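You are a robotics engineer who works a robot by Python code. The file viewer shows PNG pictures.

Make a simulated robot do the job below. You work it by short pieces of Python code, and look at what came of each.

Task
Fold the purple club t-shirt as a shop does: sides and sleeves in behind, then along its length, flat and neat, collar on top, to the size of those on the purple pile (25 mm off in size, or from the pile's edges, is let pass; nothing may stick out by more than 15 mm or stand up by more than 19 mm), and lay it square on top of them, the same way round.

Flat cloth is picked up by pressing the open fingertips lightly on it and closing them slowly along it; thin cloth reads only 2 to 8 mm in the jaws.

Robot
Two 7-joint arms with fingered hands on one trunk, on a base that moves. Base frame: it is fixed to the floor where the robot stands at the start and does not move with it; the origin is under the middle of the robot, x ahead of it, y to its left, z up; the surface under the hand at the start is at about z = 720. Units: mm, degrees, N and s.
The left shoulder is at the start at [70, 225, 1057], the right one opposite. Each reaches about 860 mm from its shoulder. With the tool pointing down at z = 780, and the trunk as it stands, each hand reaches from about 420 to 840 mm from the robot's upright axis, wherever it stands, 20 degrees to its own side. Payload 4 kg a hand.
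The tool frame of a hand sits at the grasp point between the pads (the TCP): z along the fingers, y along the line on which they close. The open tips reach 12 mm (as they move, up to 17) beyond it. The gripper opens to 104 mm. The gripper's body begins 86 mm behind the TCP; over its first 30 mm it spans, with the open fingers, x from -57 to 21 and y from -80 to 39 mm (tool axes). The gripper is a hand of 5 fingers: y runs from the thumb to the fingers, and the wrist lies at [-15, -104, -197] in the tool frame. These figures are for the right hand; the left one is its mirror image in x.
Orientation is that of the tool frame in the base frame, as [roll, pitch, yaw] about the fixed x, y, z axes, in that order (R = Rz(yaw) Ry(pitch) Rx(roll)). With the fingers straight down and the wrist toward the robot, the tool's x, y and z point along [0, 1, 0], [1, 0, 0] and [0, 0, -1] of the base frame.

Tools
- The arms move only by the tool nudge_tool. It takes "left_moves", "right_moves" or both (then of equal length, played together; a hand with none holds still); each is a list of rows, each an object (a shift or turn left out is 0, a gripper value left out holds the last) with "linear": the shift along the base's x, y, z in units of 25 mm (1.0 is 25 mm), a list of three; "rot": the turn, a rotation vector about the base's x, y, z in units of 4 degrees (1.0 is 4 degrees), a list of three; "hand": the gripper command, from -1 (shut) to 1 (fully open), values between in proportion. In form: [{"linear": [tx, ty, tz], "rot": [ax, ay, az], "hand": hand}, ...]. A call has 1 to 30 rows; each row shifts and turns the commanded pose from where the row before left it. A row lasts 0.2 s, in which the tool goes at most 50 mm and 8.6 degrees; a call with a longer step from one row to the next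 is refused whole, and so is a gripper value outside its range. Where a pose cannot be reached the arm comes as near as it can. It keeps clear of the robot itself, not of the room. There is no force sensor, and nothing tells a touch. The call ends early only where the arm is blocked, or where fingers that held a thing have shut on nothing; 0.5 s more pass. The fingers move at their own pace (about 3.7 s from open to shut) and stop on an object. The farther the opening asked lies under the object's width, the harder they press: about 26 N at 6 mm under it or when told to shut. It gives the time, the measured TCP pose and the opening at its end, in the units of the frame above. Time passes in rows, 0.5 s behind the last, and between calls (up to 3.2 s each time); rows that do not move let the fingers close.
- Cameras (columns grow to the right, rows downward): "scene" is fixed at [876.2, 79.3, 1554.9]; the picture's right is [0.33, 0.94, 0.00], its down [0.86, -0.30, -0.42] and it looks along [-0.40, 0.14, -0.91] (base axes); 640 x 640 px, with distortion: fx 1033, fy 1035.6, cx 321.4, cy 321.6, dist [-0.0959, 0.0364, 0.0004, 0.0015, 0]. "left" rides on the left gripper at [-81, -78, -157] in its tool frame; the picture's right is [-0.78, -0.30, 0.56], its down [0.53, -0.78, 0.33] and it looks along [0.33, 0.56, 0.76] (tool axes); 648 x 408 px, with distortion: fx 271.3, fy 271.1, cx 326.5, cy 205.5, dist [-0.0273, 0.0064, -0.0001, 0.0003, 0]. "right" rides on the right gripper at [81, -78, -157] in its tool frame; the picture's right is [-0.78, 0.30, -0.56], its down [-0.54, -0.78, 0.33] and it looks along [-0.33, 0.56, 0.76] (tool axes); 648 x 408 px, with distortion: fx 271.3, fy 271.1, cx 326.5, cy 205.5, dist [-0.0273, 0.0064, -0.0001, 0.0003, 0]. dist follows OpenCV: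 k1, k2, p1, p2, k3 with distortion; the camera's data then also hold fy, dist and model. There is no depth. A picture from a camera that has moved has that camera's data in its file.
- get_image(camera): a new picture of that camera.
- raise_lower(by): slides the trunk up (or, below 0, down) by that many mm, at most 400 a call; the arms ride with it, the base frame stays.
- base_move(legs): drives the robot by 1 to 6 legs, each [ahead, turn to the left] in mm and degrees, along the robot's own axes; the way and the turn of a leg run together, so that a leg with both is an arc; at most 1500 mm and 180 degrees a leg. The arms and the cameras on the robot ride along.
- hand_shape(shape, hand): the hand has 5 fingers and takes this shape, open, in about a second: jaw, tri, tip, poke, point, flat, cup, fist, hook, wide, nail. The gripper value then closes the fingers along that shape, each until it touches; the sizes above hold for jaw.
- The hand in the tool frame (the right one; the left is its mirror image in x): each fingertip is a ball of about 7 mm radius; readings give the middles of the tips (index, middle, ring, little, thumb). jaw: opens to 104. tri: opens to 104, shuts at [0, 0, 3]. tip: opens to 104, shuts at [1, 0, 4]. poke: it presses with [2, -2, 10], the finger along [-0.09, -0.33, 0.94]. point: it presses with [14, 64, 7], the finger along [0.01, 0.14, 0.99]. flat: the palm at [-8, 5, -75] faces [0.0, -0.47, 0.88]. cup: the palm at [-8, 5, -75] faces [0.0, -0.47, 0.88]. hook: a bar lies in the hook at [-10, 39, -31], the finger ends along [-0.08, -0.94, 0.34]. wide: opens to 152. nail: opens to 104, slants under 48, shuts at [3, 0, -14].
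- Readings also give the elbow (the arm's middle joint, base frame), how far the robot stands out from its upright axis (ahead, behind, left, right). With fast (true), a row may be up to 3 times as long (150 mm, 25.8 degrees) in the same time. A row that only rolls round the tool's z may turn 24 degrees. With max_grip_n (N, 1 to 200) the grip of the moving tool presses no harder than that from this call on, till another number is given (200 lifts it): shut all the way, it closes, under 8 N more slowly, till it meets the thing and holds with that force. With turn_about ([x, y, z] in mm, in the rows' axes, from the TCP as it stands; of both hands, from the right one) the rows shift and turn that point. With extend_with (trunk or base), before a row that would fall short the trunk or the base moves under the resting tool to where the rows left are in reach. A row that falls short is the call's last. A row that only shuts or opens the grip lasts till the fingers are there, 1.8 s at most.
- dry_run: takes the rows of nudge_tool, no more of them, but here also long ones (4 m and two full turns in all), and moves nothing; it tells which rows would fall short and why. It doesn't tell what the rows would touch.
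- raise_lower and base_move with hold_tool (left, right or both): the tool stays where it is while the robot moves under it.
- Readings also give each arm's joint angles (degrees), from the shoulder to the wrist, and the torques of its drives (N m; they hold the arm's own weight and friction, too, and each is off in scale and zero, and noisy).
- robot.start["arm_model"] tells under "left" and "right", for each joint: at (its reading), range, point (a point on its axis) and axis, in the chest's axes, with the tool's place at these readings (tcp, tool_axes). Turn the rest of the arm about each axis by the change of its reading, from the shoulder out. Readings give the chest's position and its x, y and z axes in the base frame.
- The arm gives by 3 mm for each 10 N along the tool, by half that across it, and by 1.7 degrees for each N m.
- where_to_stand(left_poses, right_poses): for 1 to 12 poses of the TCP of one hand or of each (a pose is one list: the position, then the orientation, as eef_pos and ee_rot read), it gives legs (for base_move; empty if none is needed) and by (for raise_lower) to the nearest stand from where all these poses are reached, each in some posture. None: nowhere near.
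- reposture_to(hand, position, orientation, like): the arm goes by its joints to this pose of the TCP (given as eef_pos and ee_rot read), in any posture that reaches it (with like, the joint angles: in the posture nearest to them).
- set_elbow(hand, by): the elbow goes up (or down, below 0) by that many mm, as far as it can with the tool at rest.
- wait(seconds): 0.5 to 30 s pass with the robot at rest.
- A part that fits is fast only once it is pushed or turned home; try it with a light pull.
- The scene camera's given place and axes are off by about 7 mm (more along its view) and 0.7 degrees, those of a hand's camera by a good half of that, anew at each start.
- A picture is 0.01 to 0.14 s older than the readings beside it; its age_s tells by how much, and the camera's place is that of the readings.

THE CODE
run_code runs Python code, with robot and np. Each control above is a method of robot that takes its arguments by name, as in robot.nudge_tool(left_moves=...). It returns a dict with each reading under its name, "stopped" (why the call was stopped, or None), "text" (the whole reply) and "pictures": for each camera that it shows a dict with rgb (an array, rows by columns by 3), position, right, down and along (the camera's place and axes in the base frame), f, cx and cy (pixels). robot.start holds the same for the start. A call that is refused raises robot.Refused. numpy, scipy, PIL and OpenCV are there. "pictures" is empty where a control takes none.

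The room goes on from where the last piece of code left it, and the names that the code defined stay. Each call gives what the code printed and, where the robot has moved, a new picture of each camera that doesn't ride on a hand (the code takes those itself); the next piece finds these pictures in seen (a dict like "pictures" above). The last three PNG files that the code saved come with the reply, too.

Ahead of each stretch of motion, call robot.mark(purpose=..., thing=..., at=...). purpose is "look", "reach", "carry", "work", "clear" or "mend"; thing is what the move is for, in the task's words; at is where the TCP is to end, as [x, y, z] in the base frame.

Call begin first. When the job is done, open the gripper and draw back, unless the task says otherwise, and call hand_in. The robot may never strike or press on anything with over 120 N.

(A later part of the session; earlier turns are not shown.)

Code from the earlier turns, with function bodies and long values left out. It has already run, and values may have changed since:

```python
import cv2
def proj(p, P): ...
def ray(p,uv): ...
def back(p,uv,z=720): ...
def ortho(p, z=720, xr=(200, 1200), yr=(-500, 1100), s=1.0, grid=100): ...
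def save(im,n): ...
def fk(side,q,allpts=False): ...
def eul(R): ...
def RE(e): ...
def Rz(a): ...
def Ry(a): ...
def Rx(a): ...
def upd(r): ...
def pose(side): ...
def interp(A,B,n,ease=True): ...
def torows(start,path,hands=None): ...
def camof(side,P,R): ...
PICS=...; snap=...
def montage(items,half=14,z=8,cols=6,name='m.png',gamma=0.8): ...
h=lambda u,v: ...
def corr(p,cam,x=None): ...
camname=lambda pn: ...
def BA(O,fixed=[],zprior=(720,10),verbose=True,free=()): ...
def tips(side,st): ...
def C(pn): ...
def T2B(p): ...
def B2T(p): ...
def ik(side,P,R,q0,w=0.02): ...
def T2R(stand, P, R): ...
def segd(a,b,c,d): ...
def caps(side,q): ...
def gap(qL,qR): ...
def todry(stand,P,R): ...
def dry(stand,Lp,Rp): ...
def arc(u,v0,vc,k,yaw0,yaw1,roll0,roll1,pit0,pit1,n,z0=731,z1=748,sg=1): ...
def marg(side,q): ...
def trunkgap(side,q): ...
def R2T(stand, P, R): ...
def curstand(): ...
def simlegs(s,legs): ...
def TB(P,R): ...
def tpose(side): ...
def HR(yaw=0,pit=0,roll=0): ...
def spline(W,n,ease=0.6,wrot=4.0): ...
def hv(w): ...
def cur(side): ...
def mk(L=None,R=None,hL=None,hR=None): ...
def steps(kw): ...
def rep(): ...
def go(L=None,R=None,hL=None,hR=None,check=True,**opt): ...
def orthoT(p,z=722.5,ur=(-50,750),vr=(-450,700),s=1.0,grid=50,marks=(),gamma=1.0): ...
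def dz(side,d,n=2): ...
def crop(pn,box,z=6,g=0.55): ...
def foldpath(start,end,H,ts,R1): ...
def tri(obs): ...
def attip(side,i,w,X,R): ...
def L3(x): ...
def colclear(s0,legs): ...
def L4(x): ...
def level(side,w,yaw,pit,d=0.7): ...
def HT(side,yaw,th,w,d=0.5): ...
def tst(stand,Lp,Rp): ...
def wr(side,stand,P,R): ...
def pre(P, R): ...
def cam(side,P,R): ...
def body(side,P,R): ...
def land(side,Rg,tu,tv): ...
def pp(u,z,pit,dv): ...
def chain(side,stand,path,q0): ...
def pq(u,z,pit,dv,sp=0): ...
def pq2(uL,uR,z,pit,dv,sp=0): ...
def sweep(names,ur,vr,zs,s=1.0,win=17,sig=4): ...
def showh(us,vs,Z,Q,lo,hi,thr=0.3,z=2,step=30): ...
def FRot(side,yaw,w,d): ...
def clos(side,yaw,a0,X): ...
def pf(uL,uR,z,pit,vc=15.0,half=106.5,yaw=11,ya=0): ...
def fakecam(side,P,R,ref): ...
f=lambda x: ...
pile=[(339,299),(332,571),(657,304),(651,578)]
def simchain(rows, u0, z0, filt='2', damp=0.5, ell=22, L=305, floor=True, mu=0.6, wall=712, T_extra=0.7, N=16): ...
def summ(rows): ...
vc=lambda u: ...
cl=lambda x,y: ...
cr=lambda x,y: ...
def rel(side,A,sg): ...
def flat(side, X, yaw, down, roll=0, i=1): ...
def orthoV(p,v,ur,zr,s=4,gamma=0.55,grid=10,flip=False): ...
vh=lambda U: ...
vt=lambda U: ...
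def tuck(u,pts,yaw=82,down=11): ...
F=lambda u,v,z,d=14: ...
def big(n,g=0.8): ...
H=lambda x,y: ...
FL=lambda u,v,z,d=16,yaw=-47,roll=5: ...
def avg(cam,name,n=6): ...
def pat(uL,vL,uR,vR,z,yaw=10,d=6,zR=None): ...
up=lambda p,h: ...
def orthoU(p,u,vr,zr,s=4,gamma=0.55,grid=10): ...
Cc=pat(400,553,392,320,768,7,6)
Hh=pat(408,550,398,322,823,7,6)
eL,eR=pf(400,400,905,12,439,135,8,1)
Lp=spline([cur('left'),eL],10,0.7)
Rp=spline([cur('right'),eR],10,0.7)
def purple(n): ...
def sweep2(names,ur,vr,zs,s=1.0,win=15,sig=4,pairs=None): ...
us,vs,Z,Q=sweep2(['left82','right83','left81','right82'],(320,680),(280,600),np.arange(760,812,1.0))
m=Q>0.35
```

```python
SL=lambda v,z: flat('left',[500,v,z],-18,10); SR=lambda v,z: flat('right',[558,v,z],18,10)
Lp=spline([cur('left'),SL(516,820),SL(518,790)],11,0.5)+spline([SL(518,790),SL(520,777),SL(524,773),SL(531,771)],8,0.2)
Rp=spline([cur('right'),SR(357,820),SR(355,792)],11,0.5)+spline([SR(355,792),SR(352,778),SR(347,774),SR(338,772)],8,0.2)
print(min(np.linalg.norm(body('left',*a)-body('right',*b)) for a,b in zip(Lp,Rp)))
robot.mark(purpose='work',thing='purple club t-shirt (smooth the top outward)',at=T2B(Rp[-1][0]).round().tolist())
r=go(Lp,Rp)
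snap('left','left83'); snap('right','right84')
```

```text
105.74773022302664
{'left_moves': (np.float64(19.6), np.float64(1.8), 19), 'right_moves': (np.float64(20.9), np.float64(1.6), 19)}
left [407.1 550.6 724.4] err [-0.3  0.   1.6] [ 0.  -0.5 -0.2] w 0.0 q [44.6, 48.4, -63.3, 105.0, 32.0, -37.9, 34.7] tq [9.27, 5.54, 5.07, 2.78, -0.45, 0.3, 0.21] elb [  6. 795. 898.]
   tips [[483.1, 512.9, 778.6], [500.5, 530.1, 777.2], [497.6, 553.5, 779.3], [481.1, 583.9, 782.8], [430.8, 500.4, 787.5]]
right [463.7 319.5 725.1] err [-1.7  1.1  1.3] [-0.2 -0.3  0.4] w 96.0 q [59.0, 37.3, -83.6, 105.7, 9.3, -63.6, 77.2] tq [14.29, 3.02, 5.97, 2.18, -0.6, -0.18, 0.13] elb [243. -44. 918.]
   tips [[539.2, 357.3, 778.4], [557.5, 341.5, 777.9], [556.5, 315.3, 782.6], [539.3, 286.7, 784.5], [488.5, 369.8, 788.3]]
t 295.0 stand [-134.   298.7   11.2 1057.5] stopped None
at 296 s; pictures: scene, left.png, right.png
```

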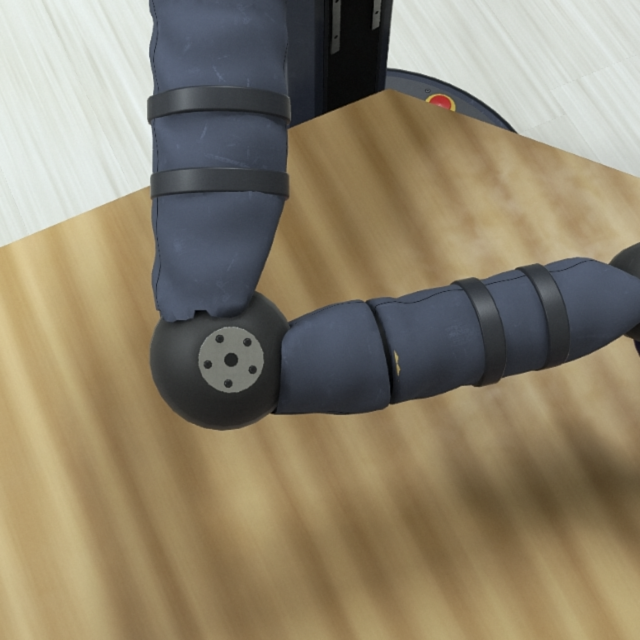

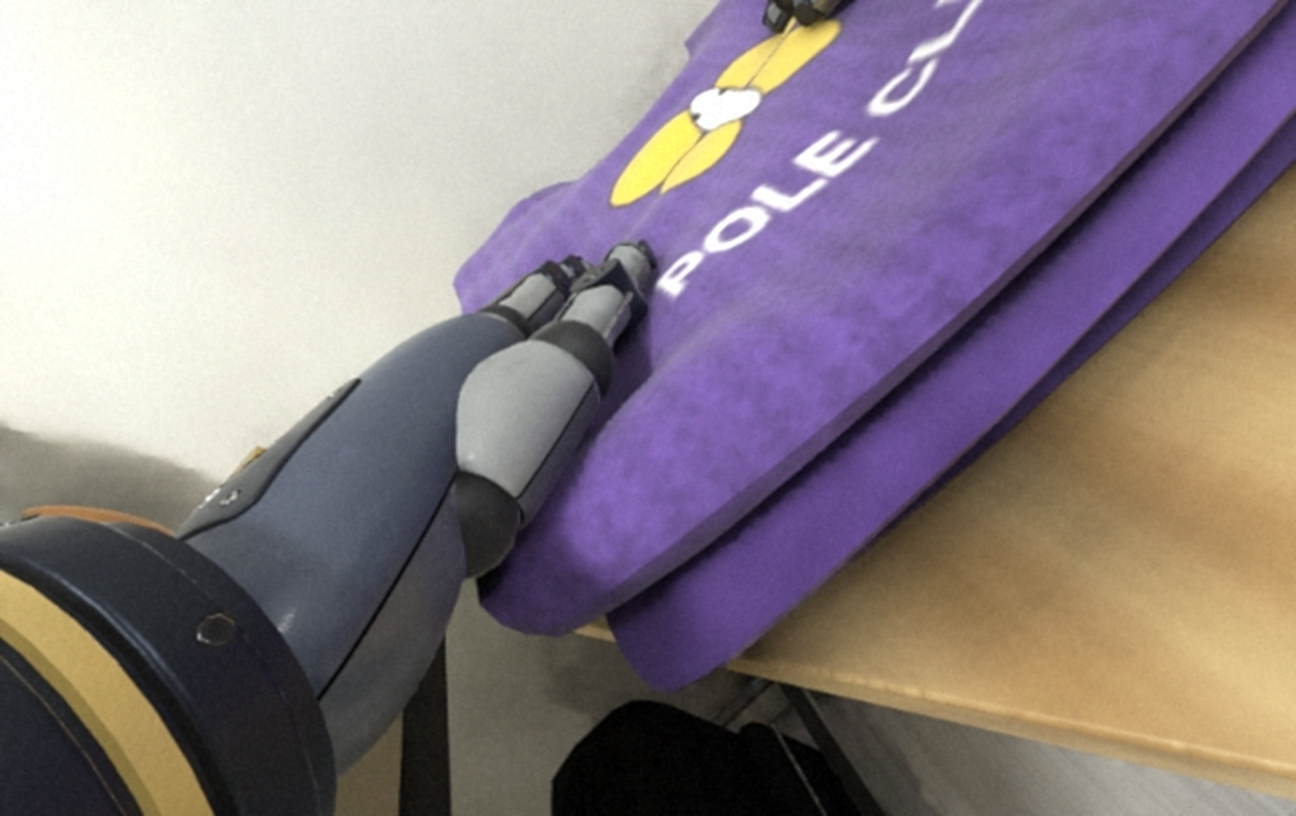

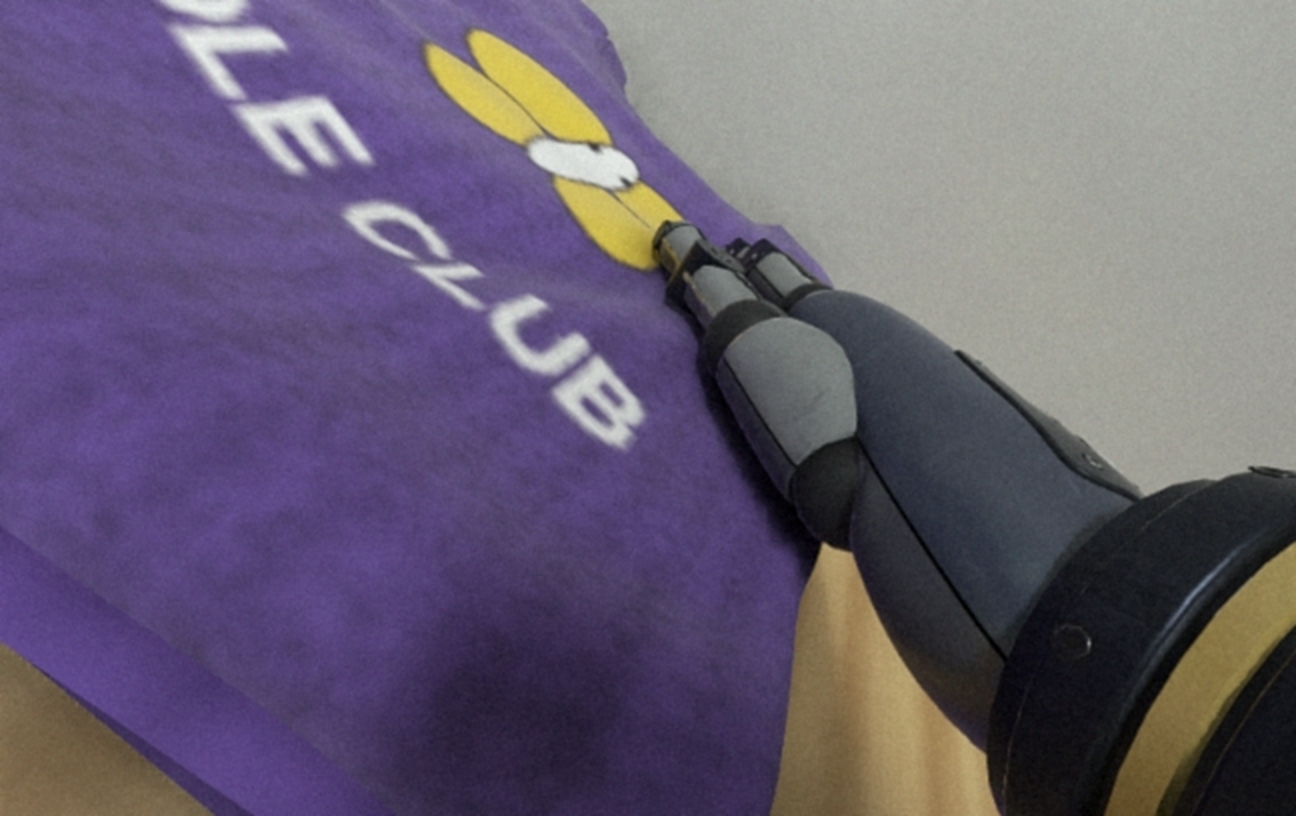

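```python
PL,RL=cur('left'); PR,RR=cur('right')
Lp=spline([(PL,RL),(PL+[0,0,35],RL),eL],12,0.6); Rp=spline([(PR,RR),(PR+[0,0,35],RR),eR],12,0.6)
print(min(np.linalg.norm(body('left',*a)-body('right',*b)) for a,b in zip(Lp,Rp)))
robot.mark(purpose='clear',thing='purple club t-shirt',at=T2B(eR[0]).round().tolist())
r=go(Lp,Rp)
avg('left','left84'); avg('right','right85')
us,vs,Z,Q=sweep2(['left84','right85'],(320,680),(280,600),np.arange(760,812,1.0))
save(showh(us,vs,Z,Q,770,805,0.25,3,20),'a.png')
m=Q>0.35; print(np.percentile(Z[m],[5,25,50,75,90,95,99]))
save(np.hstack([orthoT(C('left84'),780,(300,700),(260,620),2,gamma=0.8,grid=20,marks=pile),orthoT(C('right85'),780,(300,700),(260,620),2,gamma=0.8,grid=20,marks=pile)]),'b.png')
save(np.vstack([big('left84'),big('right85')]),'c.png')
```

```text
119.3401343406525
{'left_moves': (np.float64(20.5), np.float64(1.8), 12), 'right_moves': (np.float64(21.7), np.float64(1.5), 12)}
left [397.  574.2 906. ] err [-0.7  0.2  1. ] [-0.5 -0.2 -0.3] w 0.0 q [65.9, 49.6, -56.3, 115.2, 49.6, -72.1, 39.9] tq [11.76, 2.37, 5.48, 0.71, -0.74, 0.93, 0.05] elb [ 46. 808. 976.]
   tips [[484.1, 550.4, 950.3], [496.7, 572.2, 949.2], [490.6, 593.0, 951.6], [469.1, 619.5, 958.3], [436.5, 527.7, 963.8]]
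right [400.7 304.7 905.4] err [-1.7  0.7  0.4] [-0.1  0.1  0.4] w 96.0 q [76.8, 35.5, -71.7, 123.2, 37.0, -99.0, 76.2] tq [16.21, -0.47, 6.73, 0.32, -0.94, 0.25, -0.06] elb [ 278.  -28. 1000.]
   tips [[486.4, 331.9, 948.7], [498.6, 310.8, 941.8], [495.4, 289.5, 949.4], [476.1, 262.6, 958.9], [439.6, 352.9, 962.8]]
t 298.8 stand [-134.   298.7   11.2 1058. ] stopped None
[763. 777. 782. 786. 789. 791. 793.]
at 299 s; pictures: scene, a.png, b.png, c.png
```

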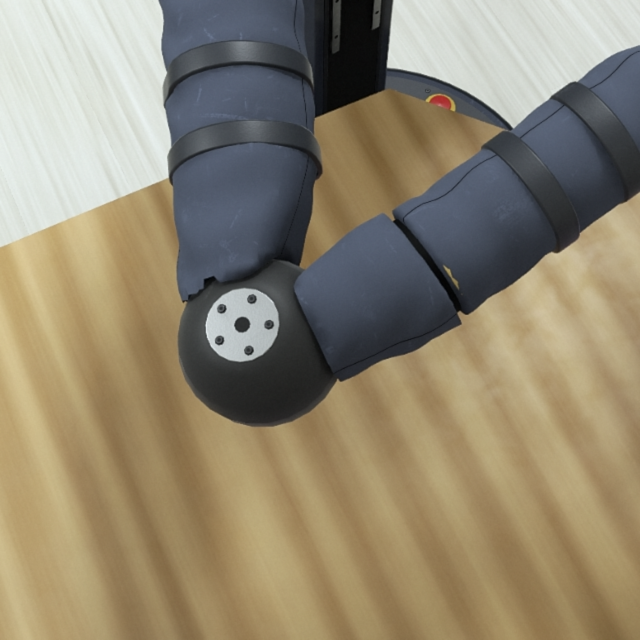

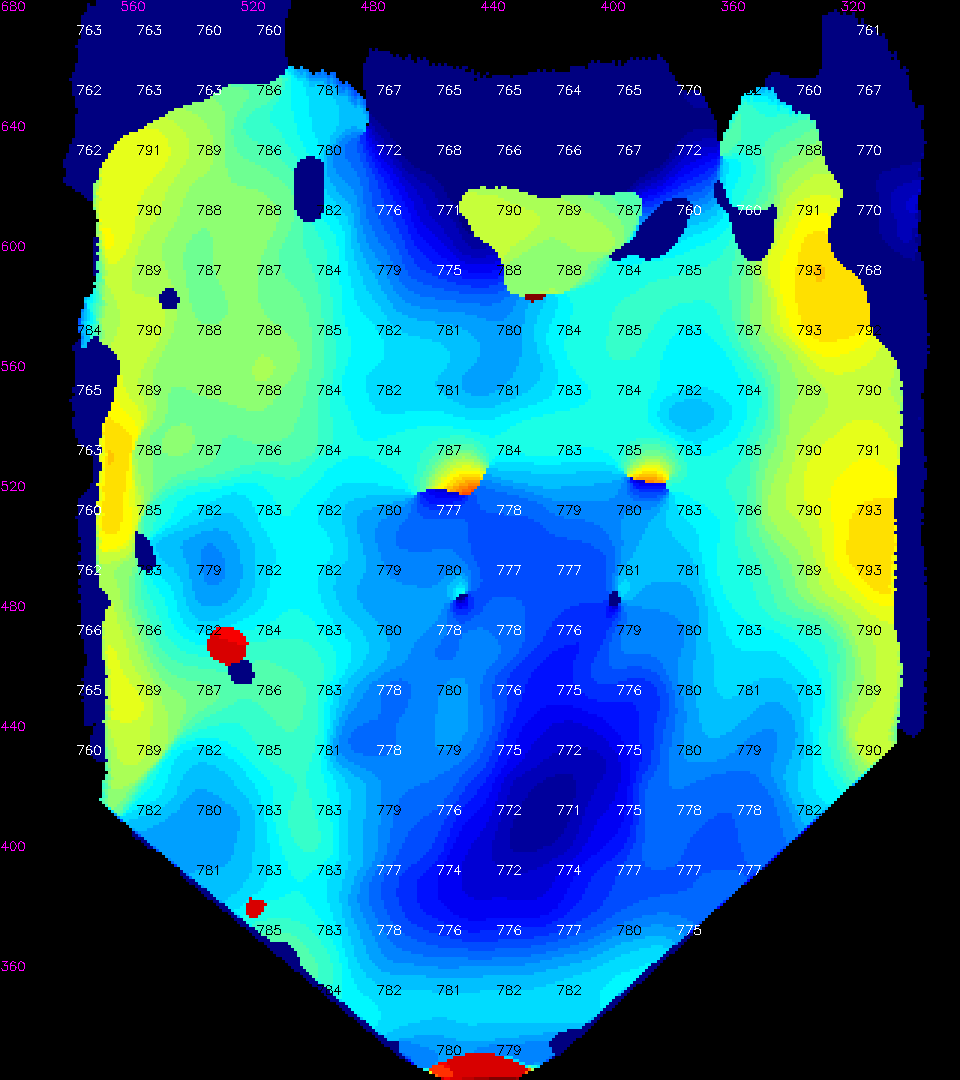

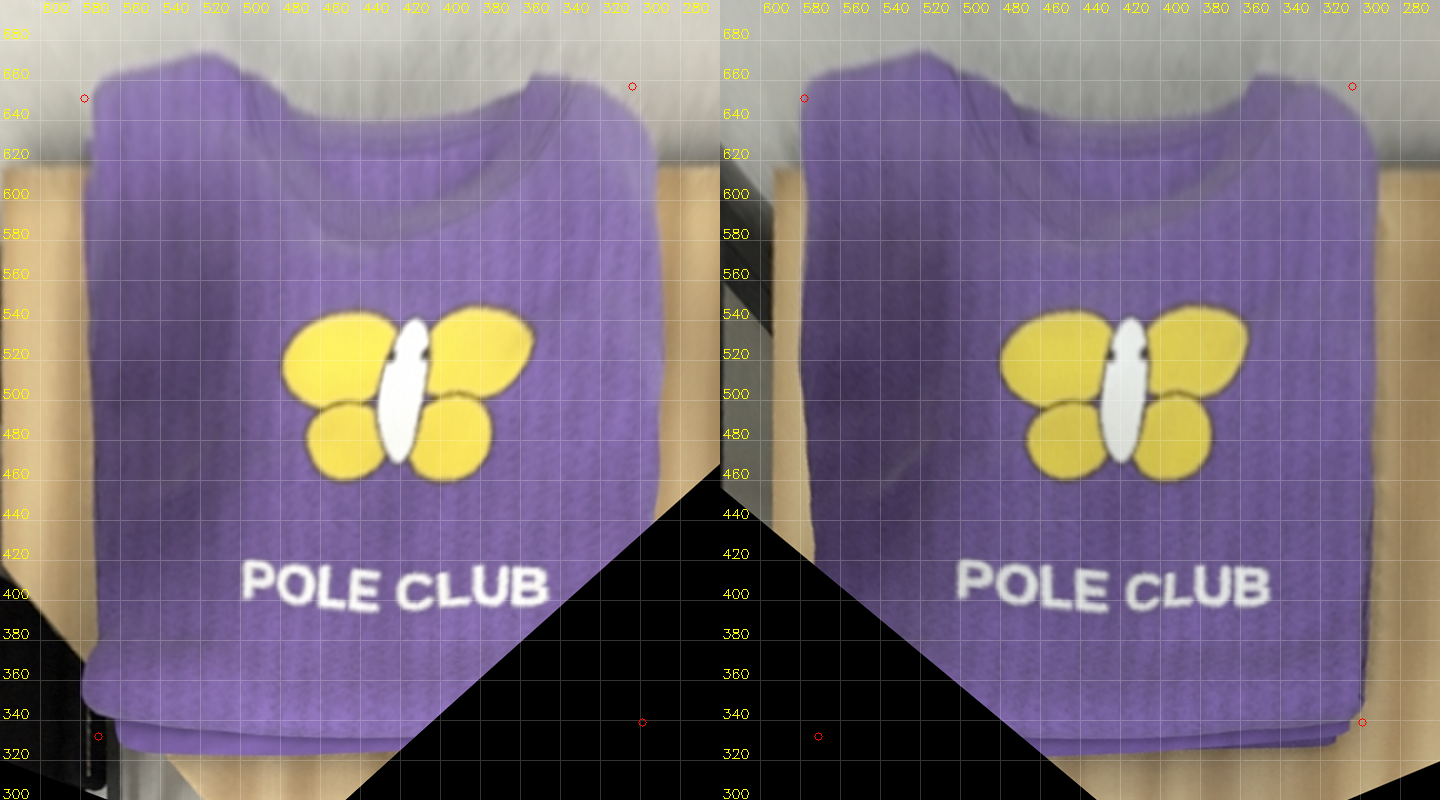

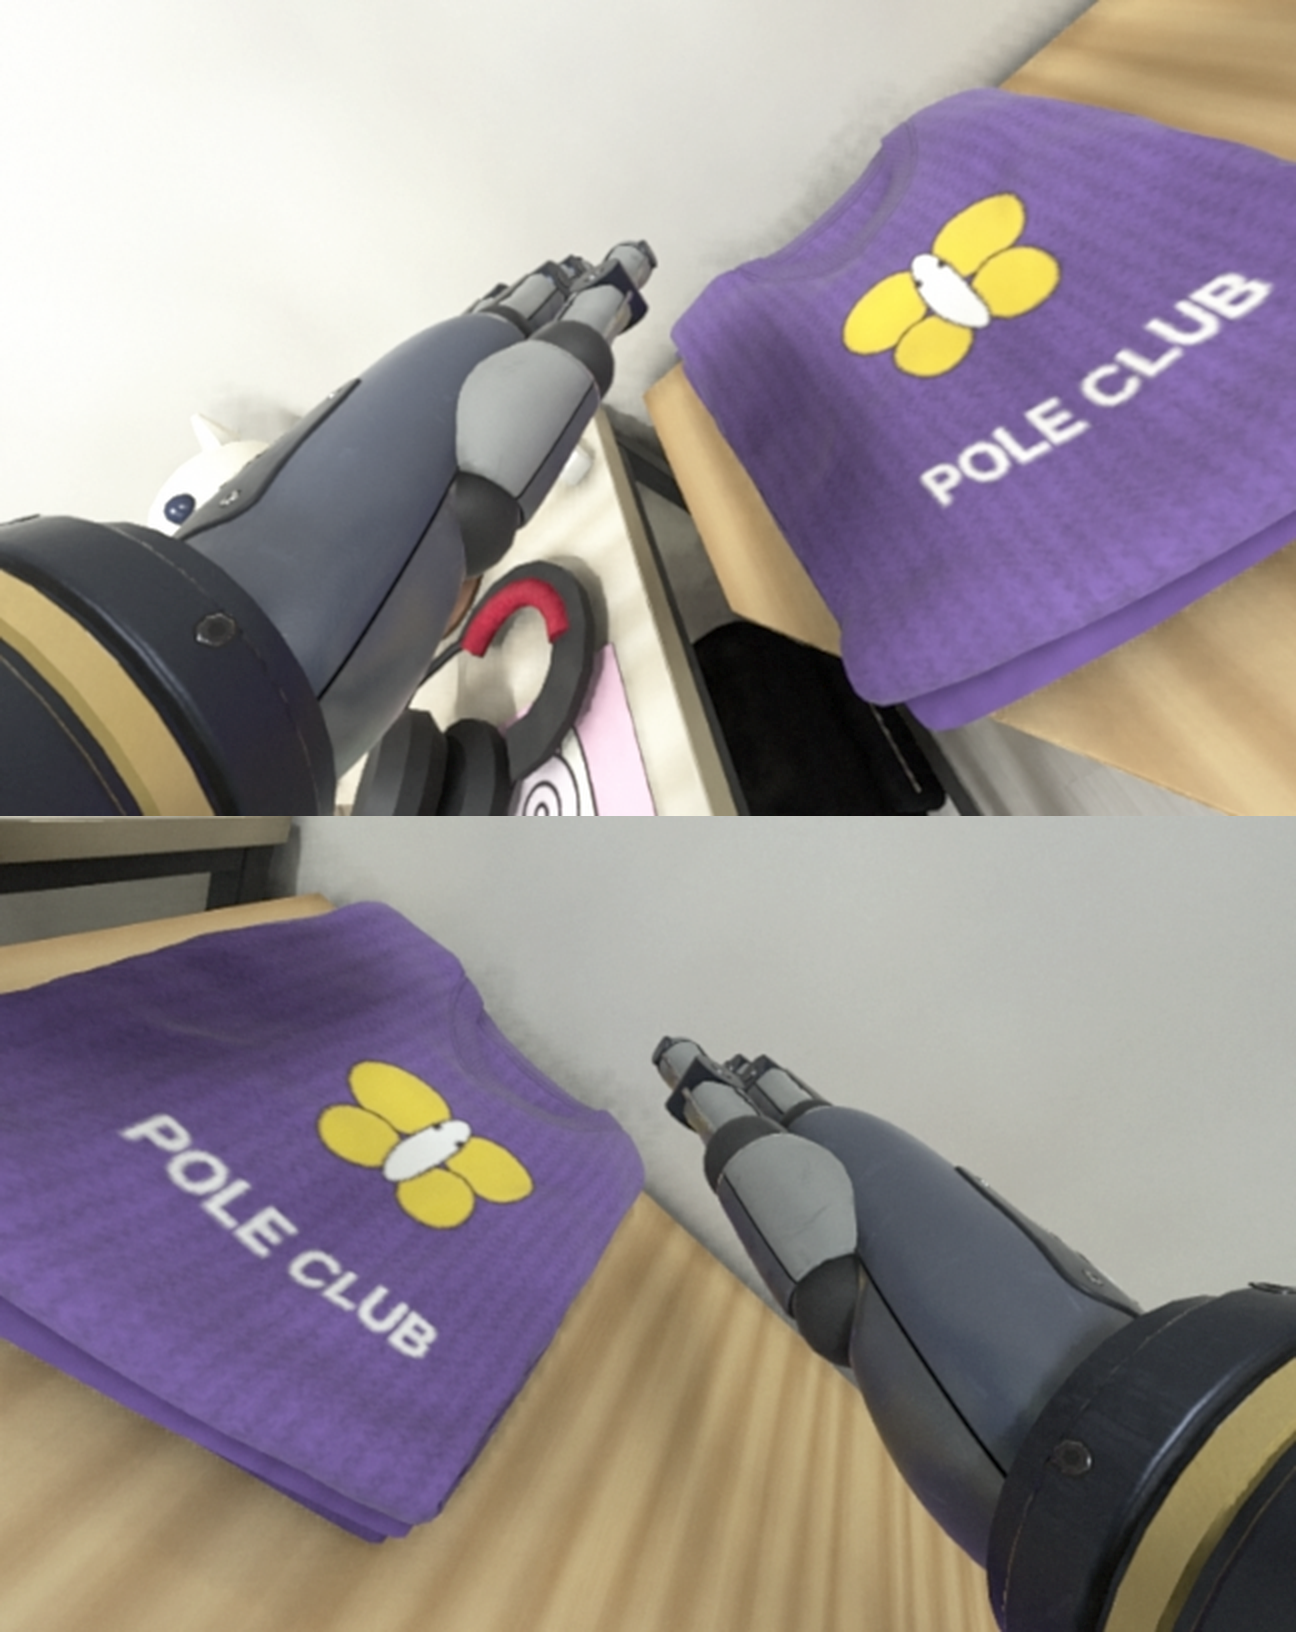

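```python
fL=(np.array([420,654,920.]),HR(0,10,0)); fR=(np.array([420,218,920.]),HR(0,10,0))
Lp=spline([cur('left'),fL],7,0.7); Rp=spline([cur('right'),fR],7,0.7)
robot.mark(purpose='clear',thing='purple club t-shirt',at=T2B(fR[0]).round().tolist())
r=go(Lp,Rp)
avg('left','left85'); avg('right','right86')
print(B2T(C('left85')['position']).round(),B2T(C('right86')['position']).round())
save(np.hstack([orthoT(C('left85'),772,(310,700),(480,640),3,gamma=0.7,grid=10,marks=pile),orthoT(C('right86'),772,(310,700),(240,400),3,gamma=0.7,grid=10,marks=pile)]),'a.png')
save(np.vstack([big('left85'),big('right86')]),'c.png')
```

```text
{'left_moves': (np.float64(16.8), np.float64(1.4), 7), 'right_moves': (np.float64(17.7), np.float64(1.8), 7)}
left [419.6 654.5 920.8] err [-0.4  0.5  0.8] [-0.  0. -0.] w 0.0 q [68.7, 53.3, -54.7, 105.0, 55.7, -70.9, 34.6] tq [11.69, 3.3, 5.95, 1.15, -0.64, 1.0, 0.13] elb [ 32. 821. 993.]
   tips [[510.6, 642.7, 962.0], [520.3, 665.9, 960.1], [511.8, 685.8, 962.4], [486.9, 708.6, 969.8], [466.7, 614.5, 977.7]]
right [418.6 218.3 920.6] err [-1.4  0.3  0.6] [ 0.1 -0.2  0.1] w 96.0 q [76.8, 48.2, -67.0, 125.6, 42.7, -98.4, 76.5] tq [14.32, 0.46, 6.43, 0.53, -1.05, 0.18, 0.02] elb [ 246.  -94. 1012.]
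   tips [[508.8, 230.2, 961.8], [517.2, 207.6, 954.0], [510.9, 186.9, 961.1], [487.7, 163.1, 970.5], [466.4, 257.9, 977.9]]
t 300.6 stand [-134.   298.7   11.2 1058. ] stopped None
[ 315.  575. 1063.] [ 310.  295. 1061.]
at 301 s; pictures: scene, a.png, c.png
```

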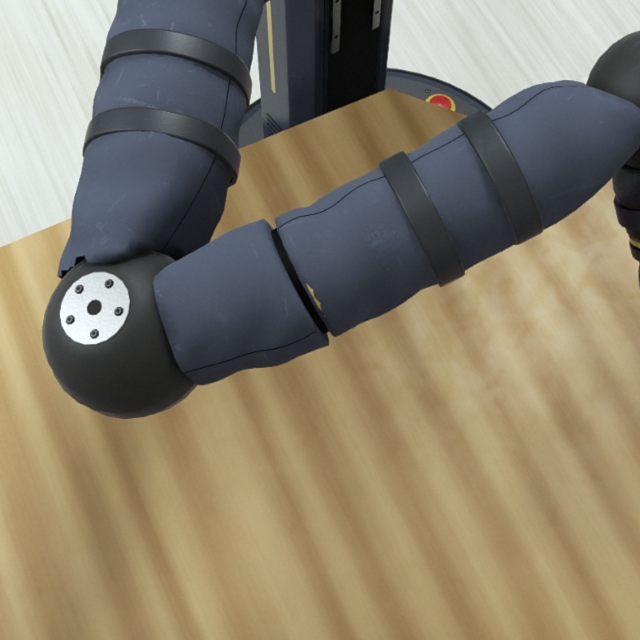

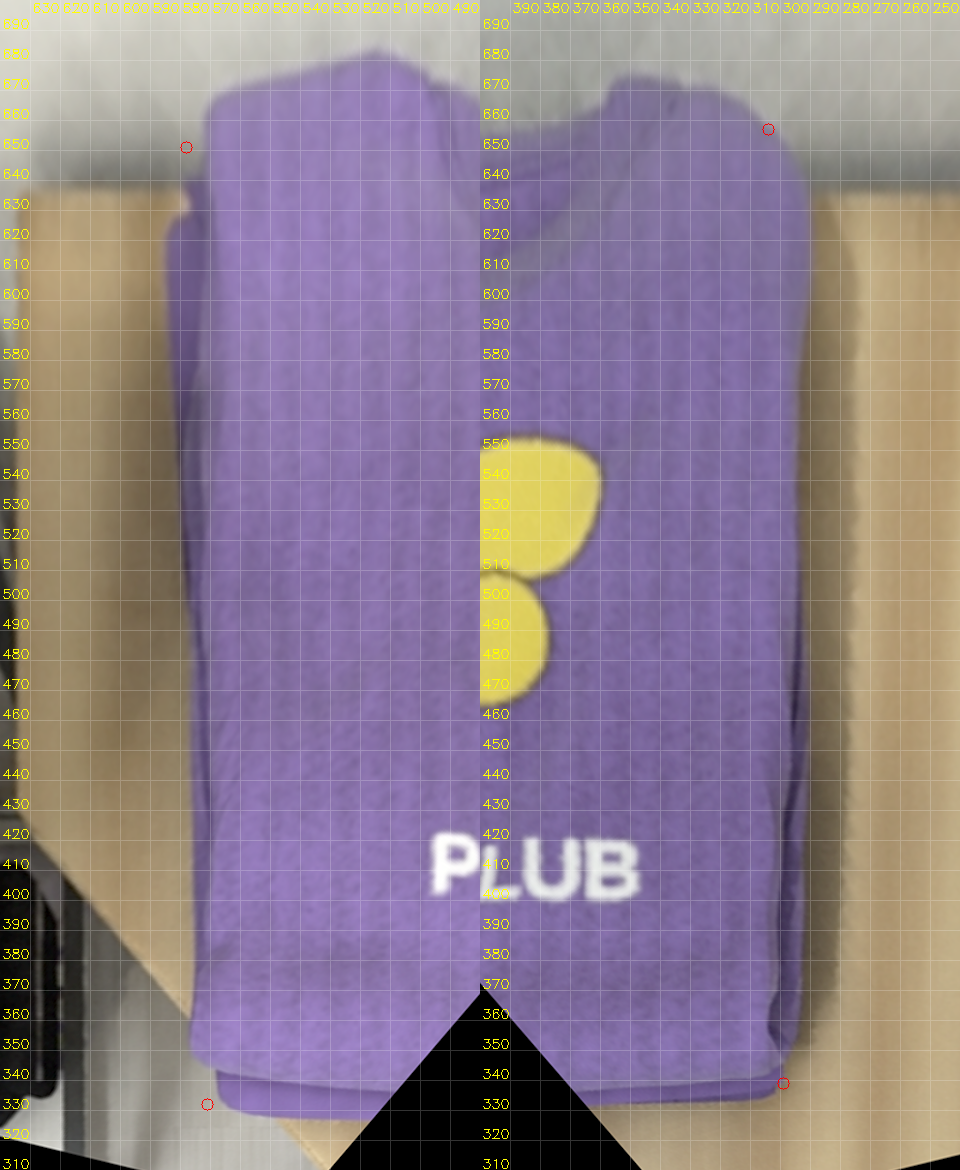

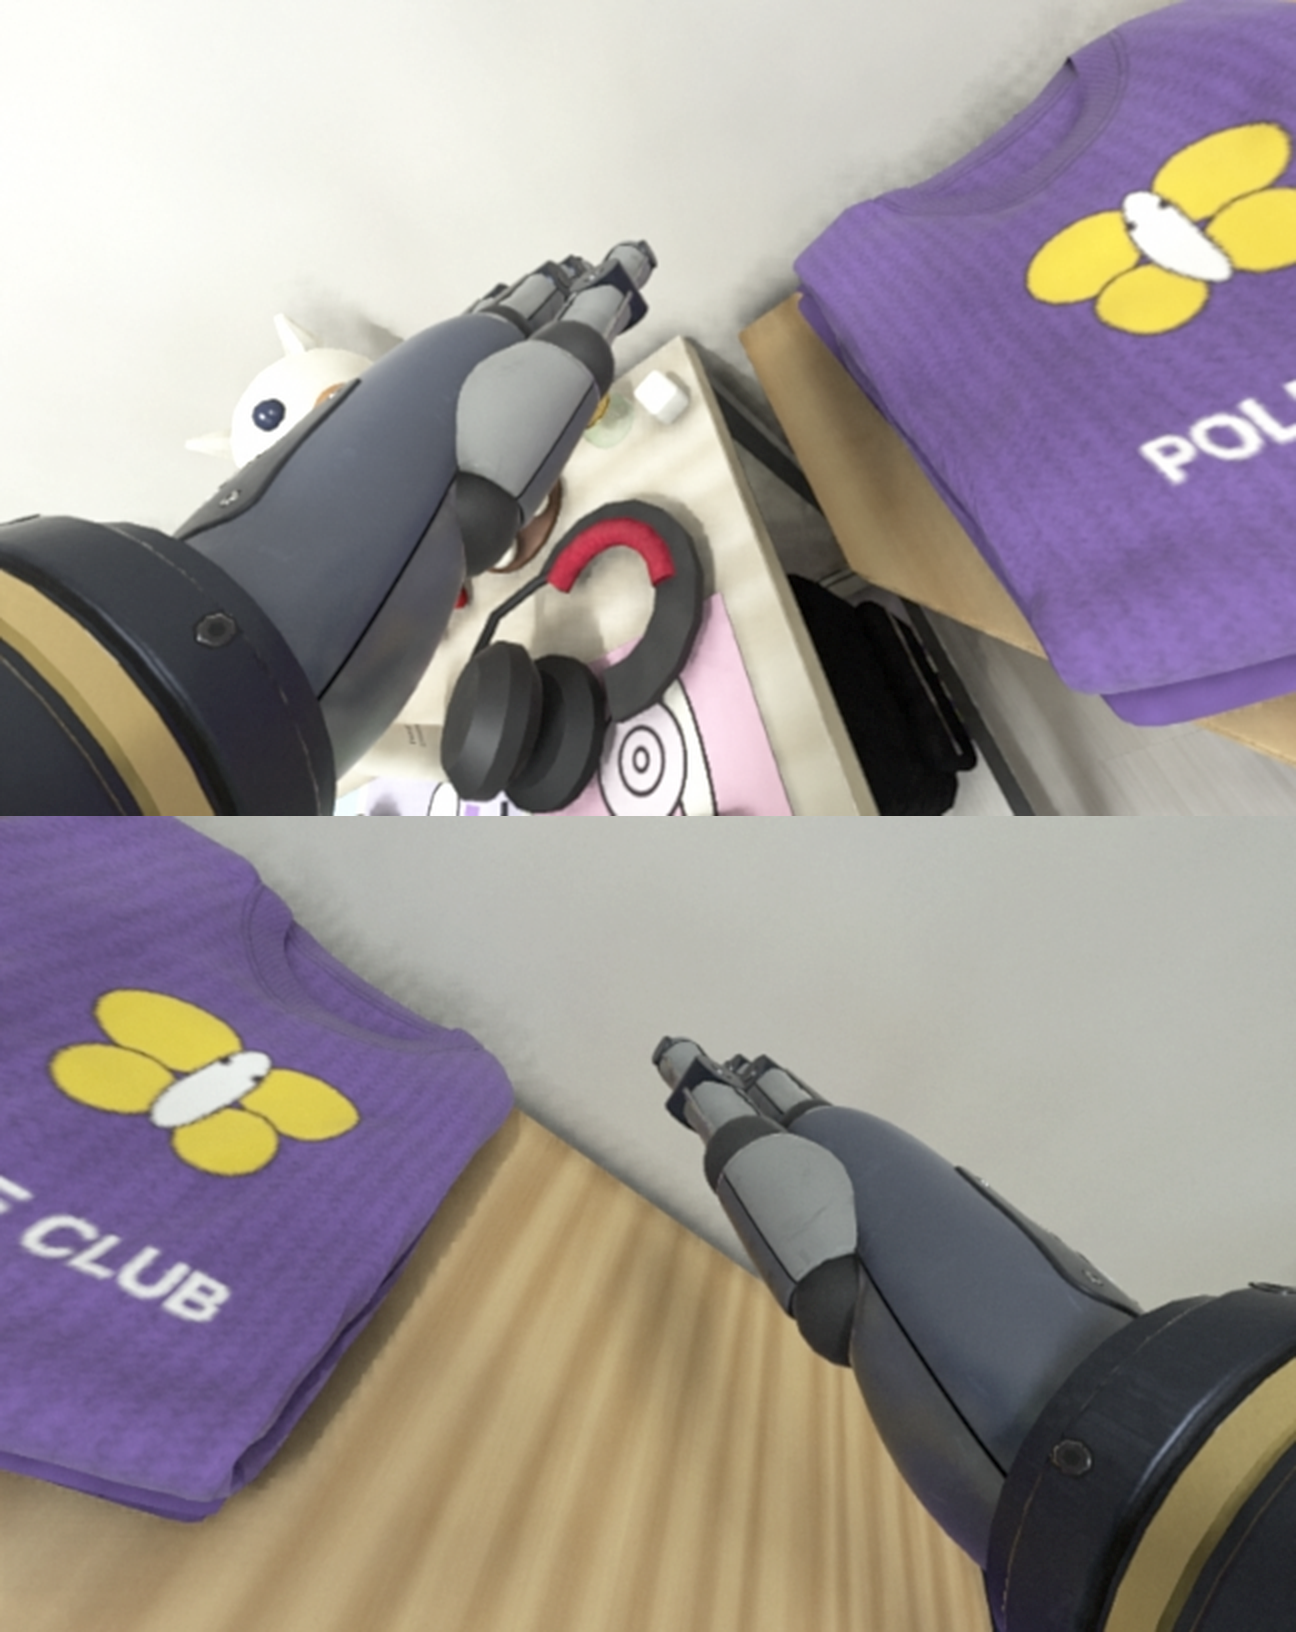

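```python
for n in PICS:
    c=C(n); X=T2B(np.array([[620,302,755.]])); uv=proj(c,X)[0]
    Hh_,Ww=c['rgb'].shape[:2]
    if 0<uv[0]<Ww and 0<uv[1]<Hh_ and (X[0]-c['position'])@np.array(c['along'])>0 and not(n[-2:].isdigit() and int(n[-2:])>66): print(n,B2T(c['position']).round(),uv.round())
save(np.hstack([orthoT(C(n),755,(310,700),(260,360),3,gamma=0.7,grid=10,marks=pile) for n in('left1','right56','left56','left70')]),'a.png')
```

```text
left0 [  88.  101. 1111.] [261. 149.]
left1 [ 220.  343. 1098.] [555.  64.]
left2 [-141.  415.  956.] [175. 180.]
right1 [ 281.  -48. 1152.] [190.  28.]
left3 [-141.  394.  956.] [258.  67.]
right11 [403. -42. 977.] [348.  29.]
right12 [ 546. -200.  832.] [364.  91.]
right13 [ 551. -228.  832.] [364.  86.]
right14 [455. -82. 946.] [343.  80.]
right15 [ 244. -151. 1045.] [378. 107.]
left20 [  63.  241. 1016.] [229. 248.]
left22 [528. 308. 859.] [382. 378.]
right19 [ 64. 221. 925.] [507. 404.]
left24 [527. 278. 886.] [439. 404.]
right20 [  73. -161.  811.] [436. 267.]
right21 [  80. -218.  799.] [427. 292.]
right22 [ 92. -86. 925.] [507. 219.]
right23 [ 91. -77. 887.] [528. 218.]
right24 [ 99. -59. 886.] [529. 223.]
right25 [  82. -184.  849.] [456. 276.]
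right26 [  75.   87. 1007.] [468. 305.]
right27 [  70.  195. 1004.] [470. 351.]
right28 [  98. -163.  820.] [439. 286.]
right29 [  94. -164.  941.] [447. 210.]
right30 [ 82.  42. 933.] [392.  36.]
right31 [ 76.  34. 880.] [428.  35.]
right33 [  70. -133.  944.] [448. 136.]
right34 [  82. -104.  887.] [515. 178.]
right35 [ 85. -88. 887.] [516. 183.]
right36 [  86. -189.  846.] [459. 259.]
right37 [  86. -189.  846.] [459. 259.]
right38 [  86. -189.  846.] [459. 259.]
left39 [ 303.   90. 1017.] [243. 404.]
left44 [463.  47. 974.] [237. 374.]
left45 [ 260.   50. 1095.] [311. 309.]
right45 [ 258.  -34. 1094.] [125.  44.]
left46 [ 258.   50. 1095.] [311. 309.]
right46 [ 256.  -33. 1093.] [125.  44.]
left47 [ 22.  69. 949.] [288. 247.]
right47 [ 19. -43. 946.] [205.  41.]
left48 [-105.   55.  828.] [275. 227.]
right48 [-103.  -35.  827.] [241.  46.]
left49 [-44.  65. 980.] [266. 222.]
right49 [-45. -43. 978.] [244.  30.]
left50 [260.  54. 952.] [151. 181.]
left51 [260.  53. 906.] [116. 170.]
left52 [248.  59. 913.] [ 95. 149.]
left53 [ 173.   59. 1060.] [226. 187.]
left54 [ 100.   59. 1247.] [308. 228.]
right54 [  93.  -30. 1245.] [174.  65.]
left55 [ 100.   59. 1247.] [308. 228.]
right55 [  93.  -30. 1245.] [174.  65.]
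left56 [ 355.  320. 1247.] [487. 206.]
right56 [ 377.  232. 1245.] [213. 239.]
right57 [ 444.  391. 1197.] [161. 392.]
left58 [349. 483. 984.] [614. 146.]
right58 [348. 388. 982.] [250. 306.]
left59 [226. 482. 866.] [481.  71.]
right59 [224. 388. 864.] [322. 210.]
left60 [198. 482. 858.] [467.  69.]
right60 [197. 388. 857.] [326. 201.]
left61 [176. 527. 833.] [512.  74.]
right61 [175. 344. 832.] [287. 203.]
left62 [ 328.  509. 1050.] [514.  55.]
right62 [ 327.  363. 1048.] [303. 192.]
right63 [ 423.  277. 1009.] [217. 152.]
right64 [ 423.  278. 1010.] [218. 153.]
right65 [438.  67. 881.] [390. 129.]
right66 [469. 108. 848.] [394. 183.]
left66 [ 420.  306. 1037.] [433. 185.]
left77a [ 328.  510. 1050.] [513.  55.]
right78a [ 327.  363. 1048.] [302. 192.]
left79a [175. 489. 886.] [431.  25.]
right80a [161. 382. 884.] [357. 139.]
at 301 s; pictures: a.png
```

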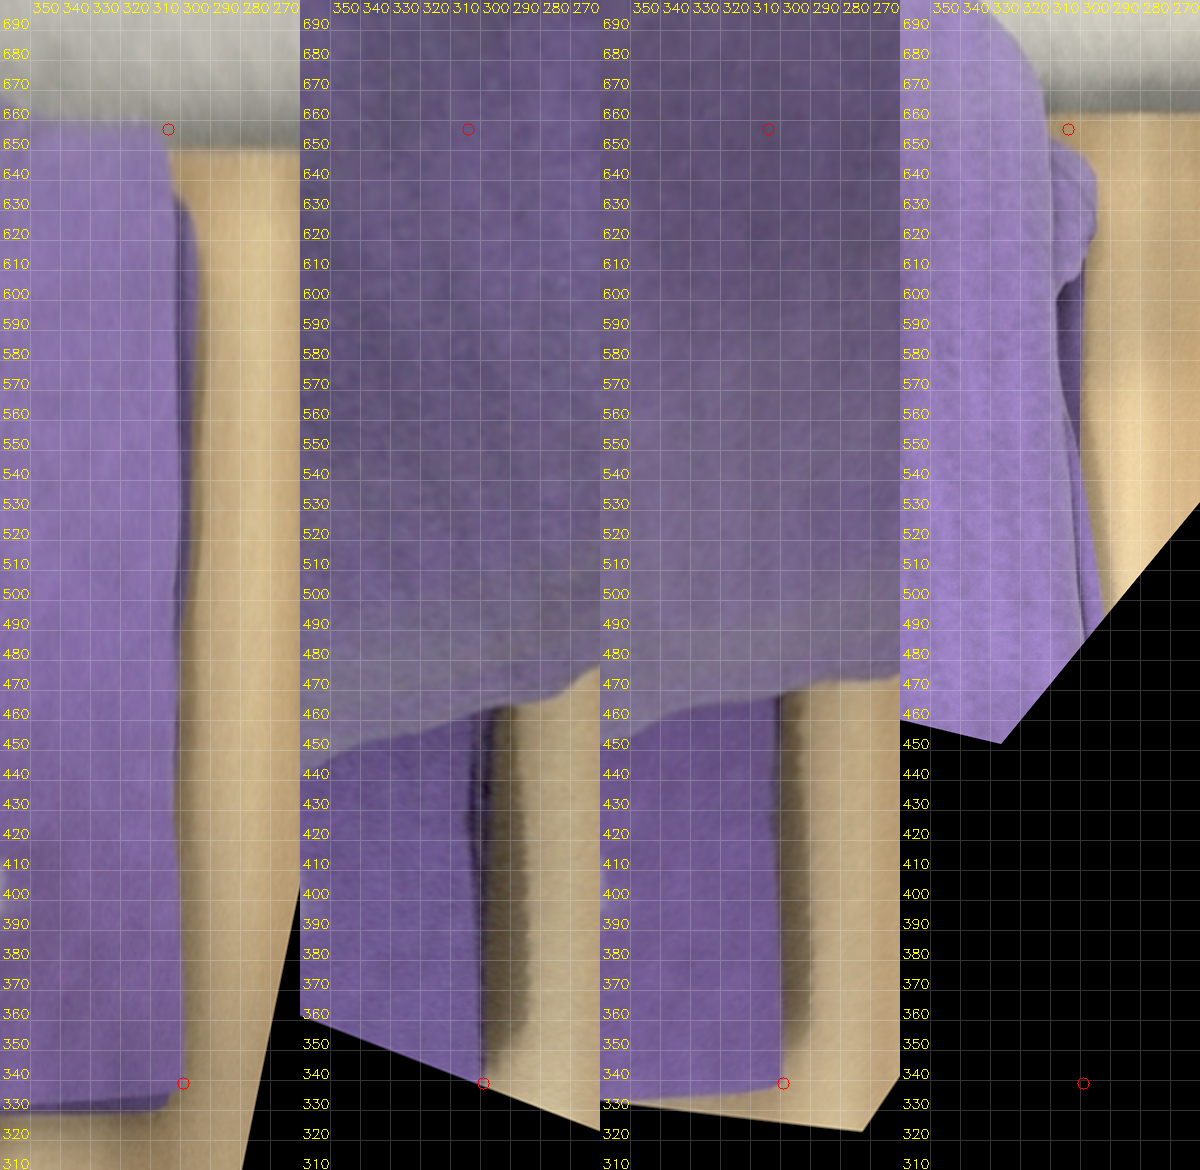

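```python
robot.mark(purpose='clear',thing='purple club t-shirt',at=T2B(fR[0]).round().tolist())
r=upd(robot.hand_shape(shape='jaw',hand='left'))
r=upd(robot.hand_shape(shape='jaw',hand='right'))
rep()
avg('left','left86'); avg('right','right87')
save(np.vstack([big('left86'),big('right87')]),'c.png')
save(np.hstack([orthoT(C('left86'),772,(310,700),(480,640),2,gamma=0.7,grid=20,marks=pile),orthoT(C('right87'),772,(310,700),(240,400),2,gamma=0.7,grid=20,marks=pile)]),'a.png')
```

```text
left [419.4 654.5 921. ] err [-0.6  0.5  1. ] [-0.1 -0.1 -0. ] w 101.9 q [68.6, 53.4, -54.7, 105.1, 55.6, -70.8, 34.7] tq [11.96, 2.48, 5.69, 0.77, -0.59, 0.82, 0.07] elb [ 31. 821. 992.]
   tips [[476.9, 649.6, 928.1], [478.6, 664.5, 927.4], [477.5, 681.0, 931.1], [471.8, 697.2, 948.9], [360.6, 654.9, 908.3]]
right [418.7 218.3 920.6] err [-1.3  0.3  0.6] [ 0.  -0.2  0.1] w 100.0 q [76.8, 48.2, -67.0, 125.6, 42.7, -98.4, 76.4] tq [14.12, 1.37, 6.31, -0.44, -0.9, 0.18, 0.03] elb [ 246.  -94. 1012.]
   tips [[478.2, 224.6, 928.6], [479.9, 207.4, 927.6], [483.3, 189.1, 934.2], [475.1, 173.5, 953.1], [367.3, 228.7, 906.9]]
t 302.4 stand [-134.   298.7   11.2 1058. ] stopped None
at 302 s; pictures: scene, c.png, a.png
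```

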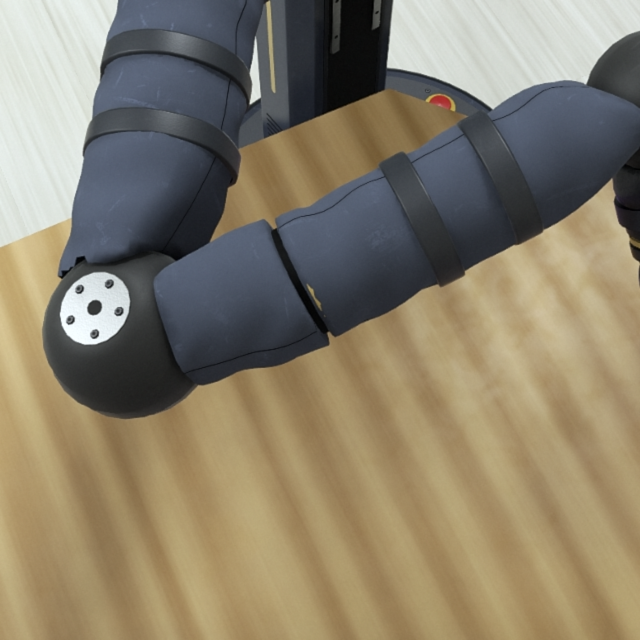

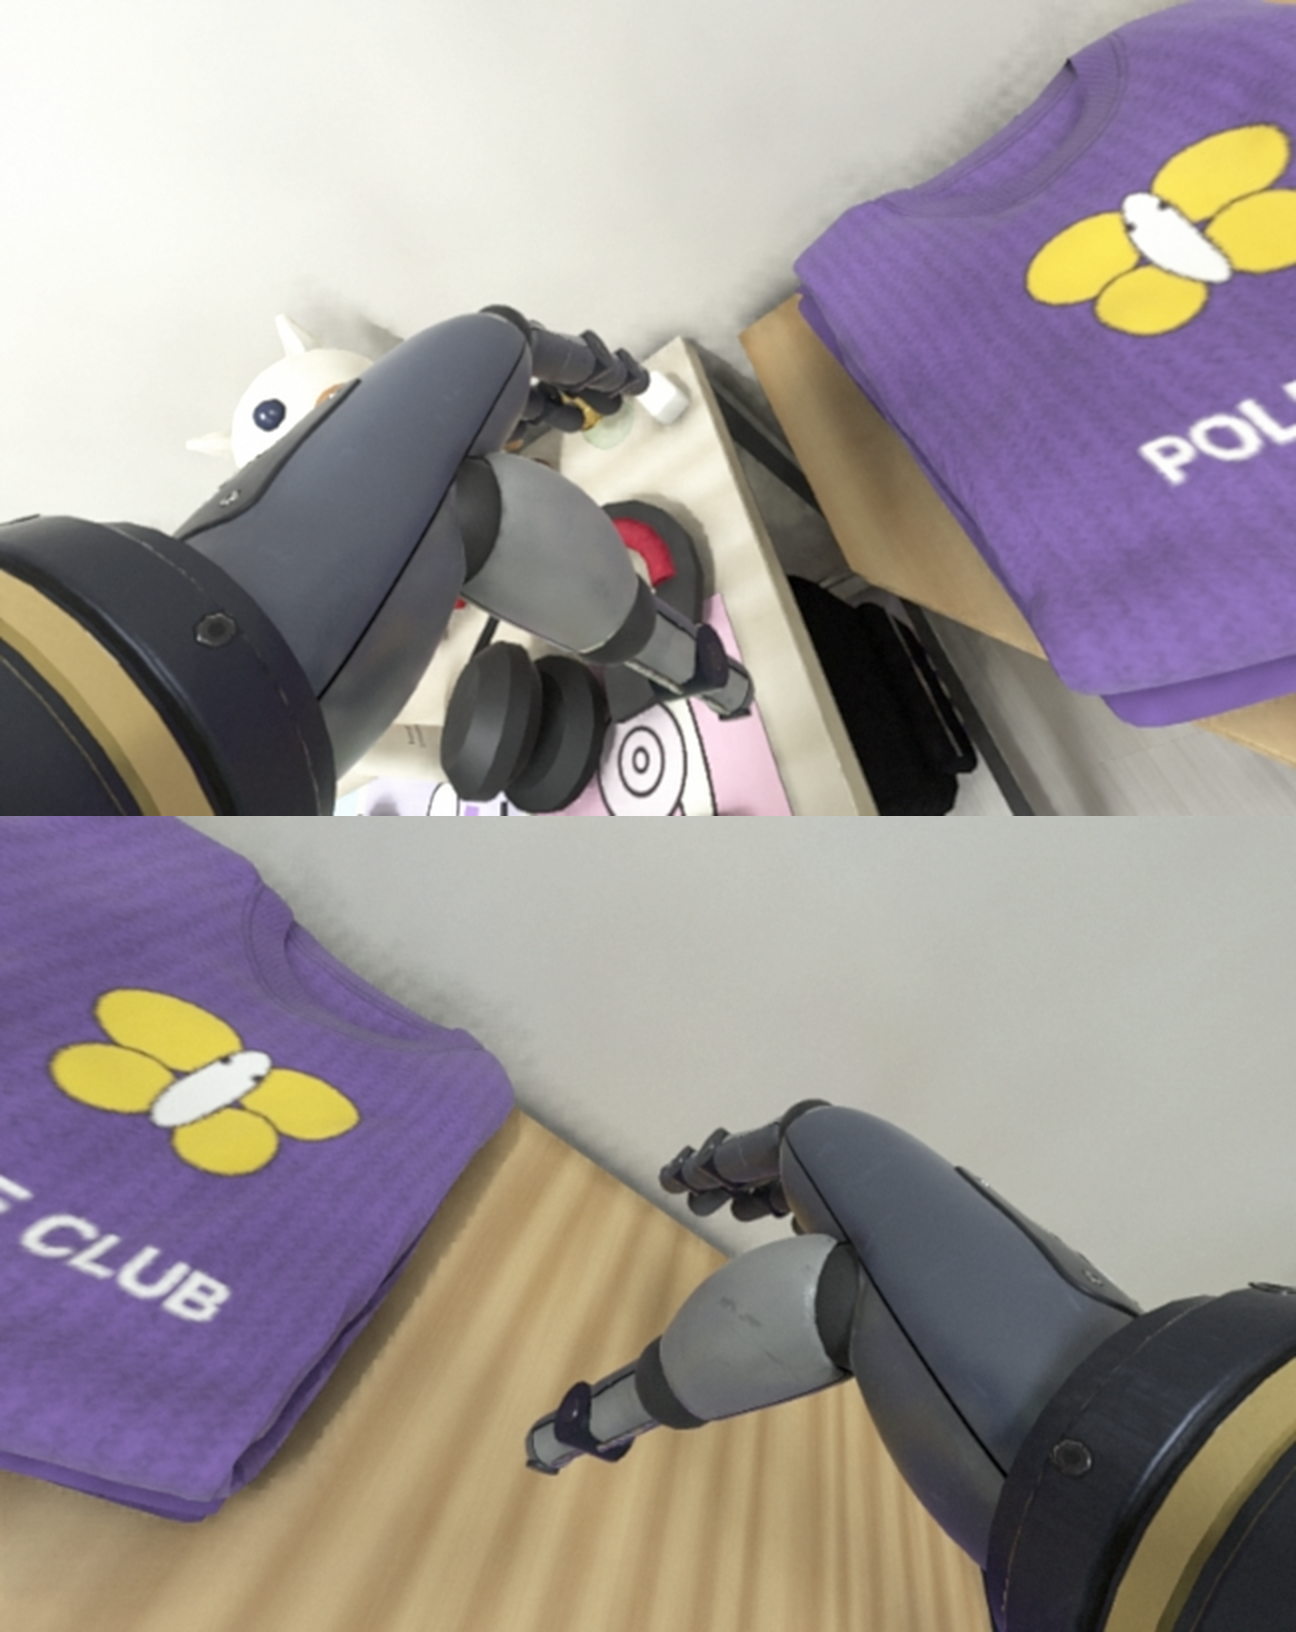

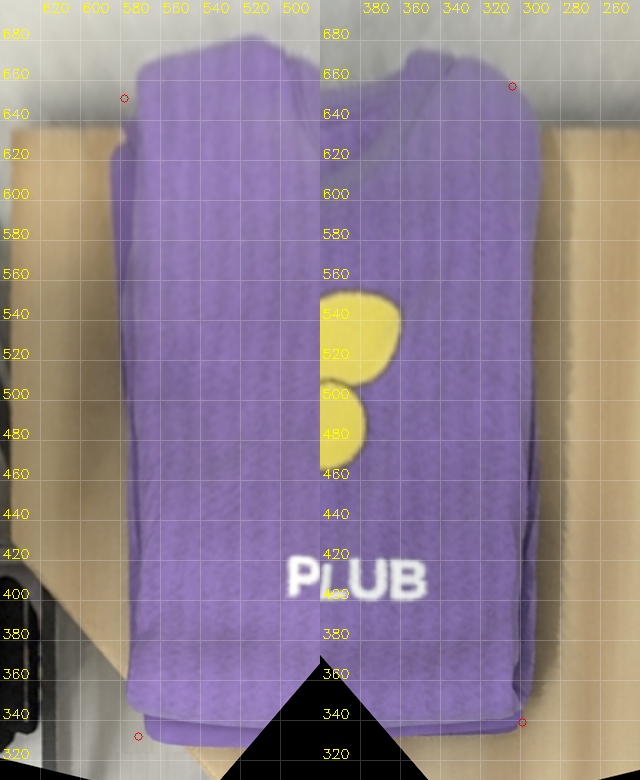

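Request:
hand_in()

```text
Handed in.
```

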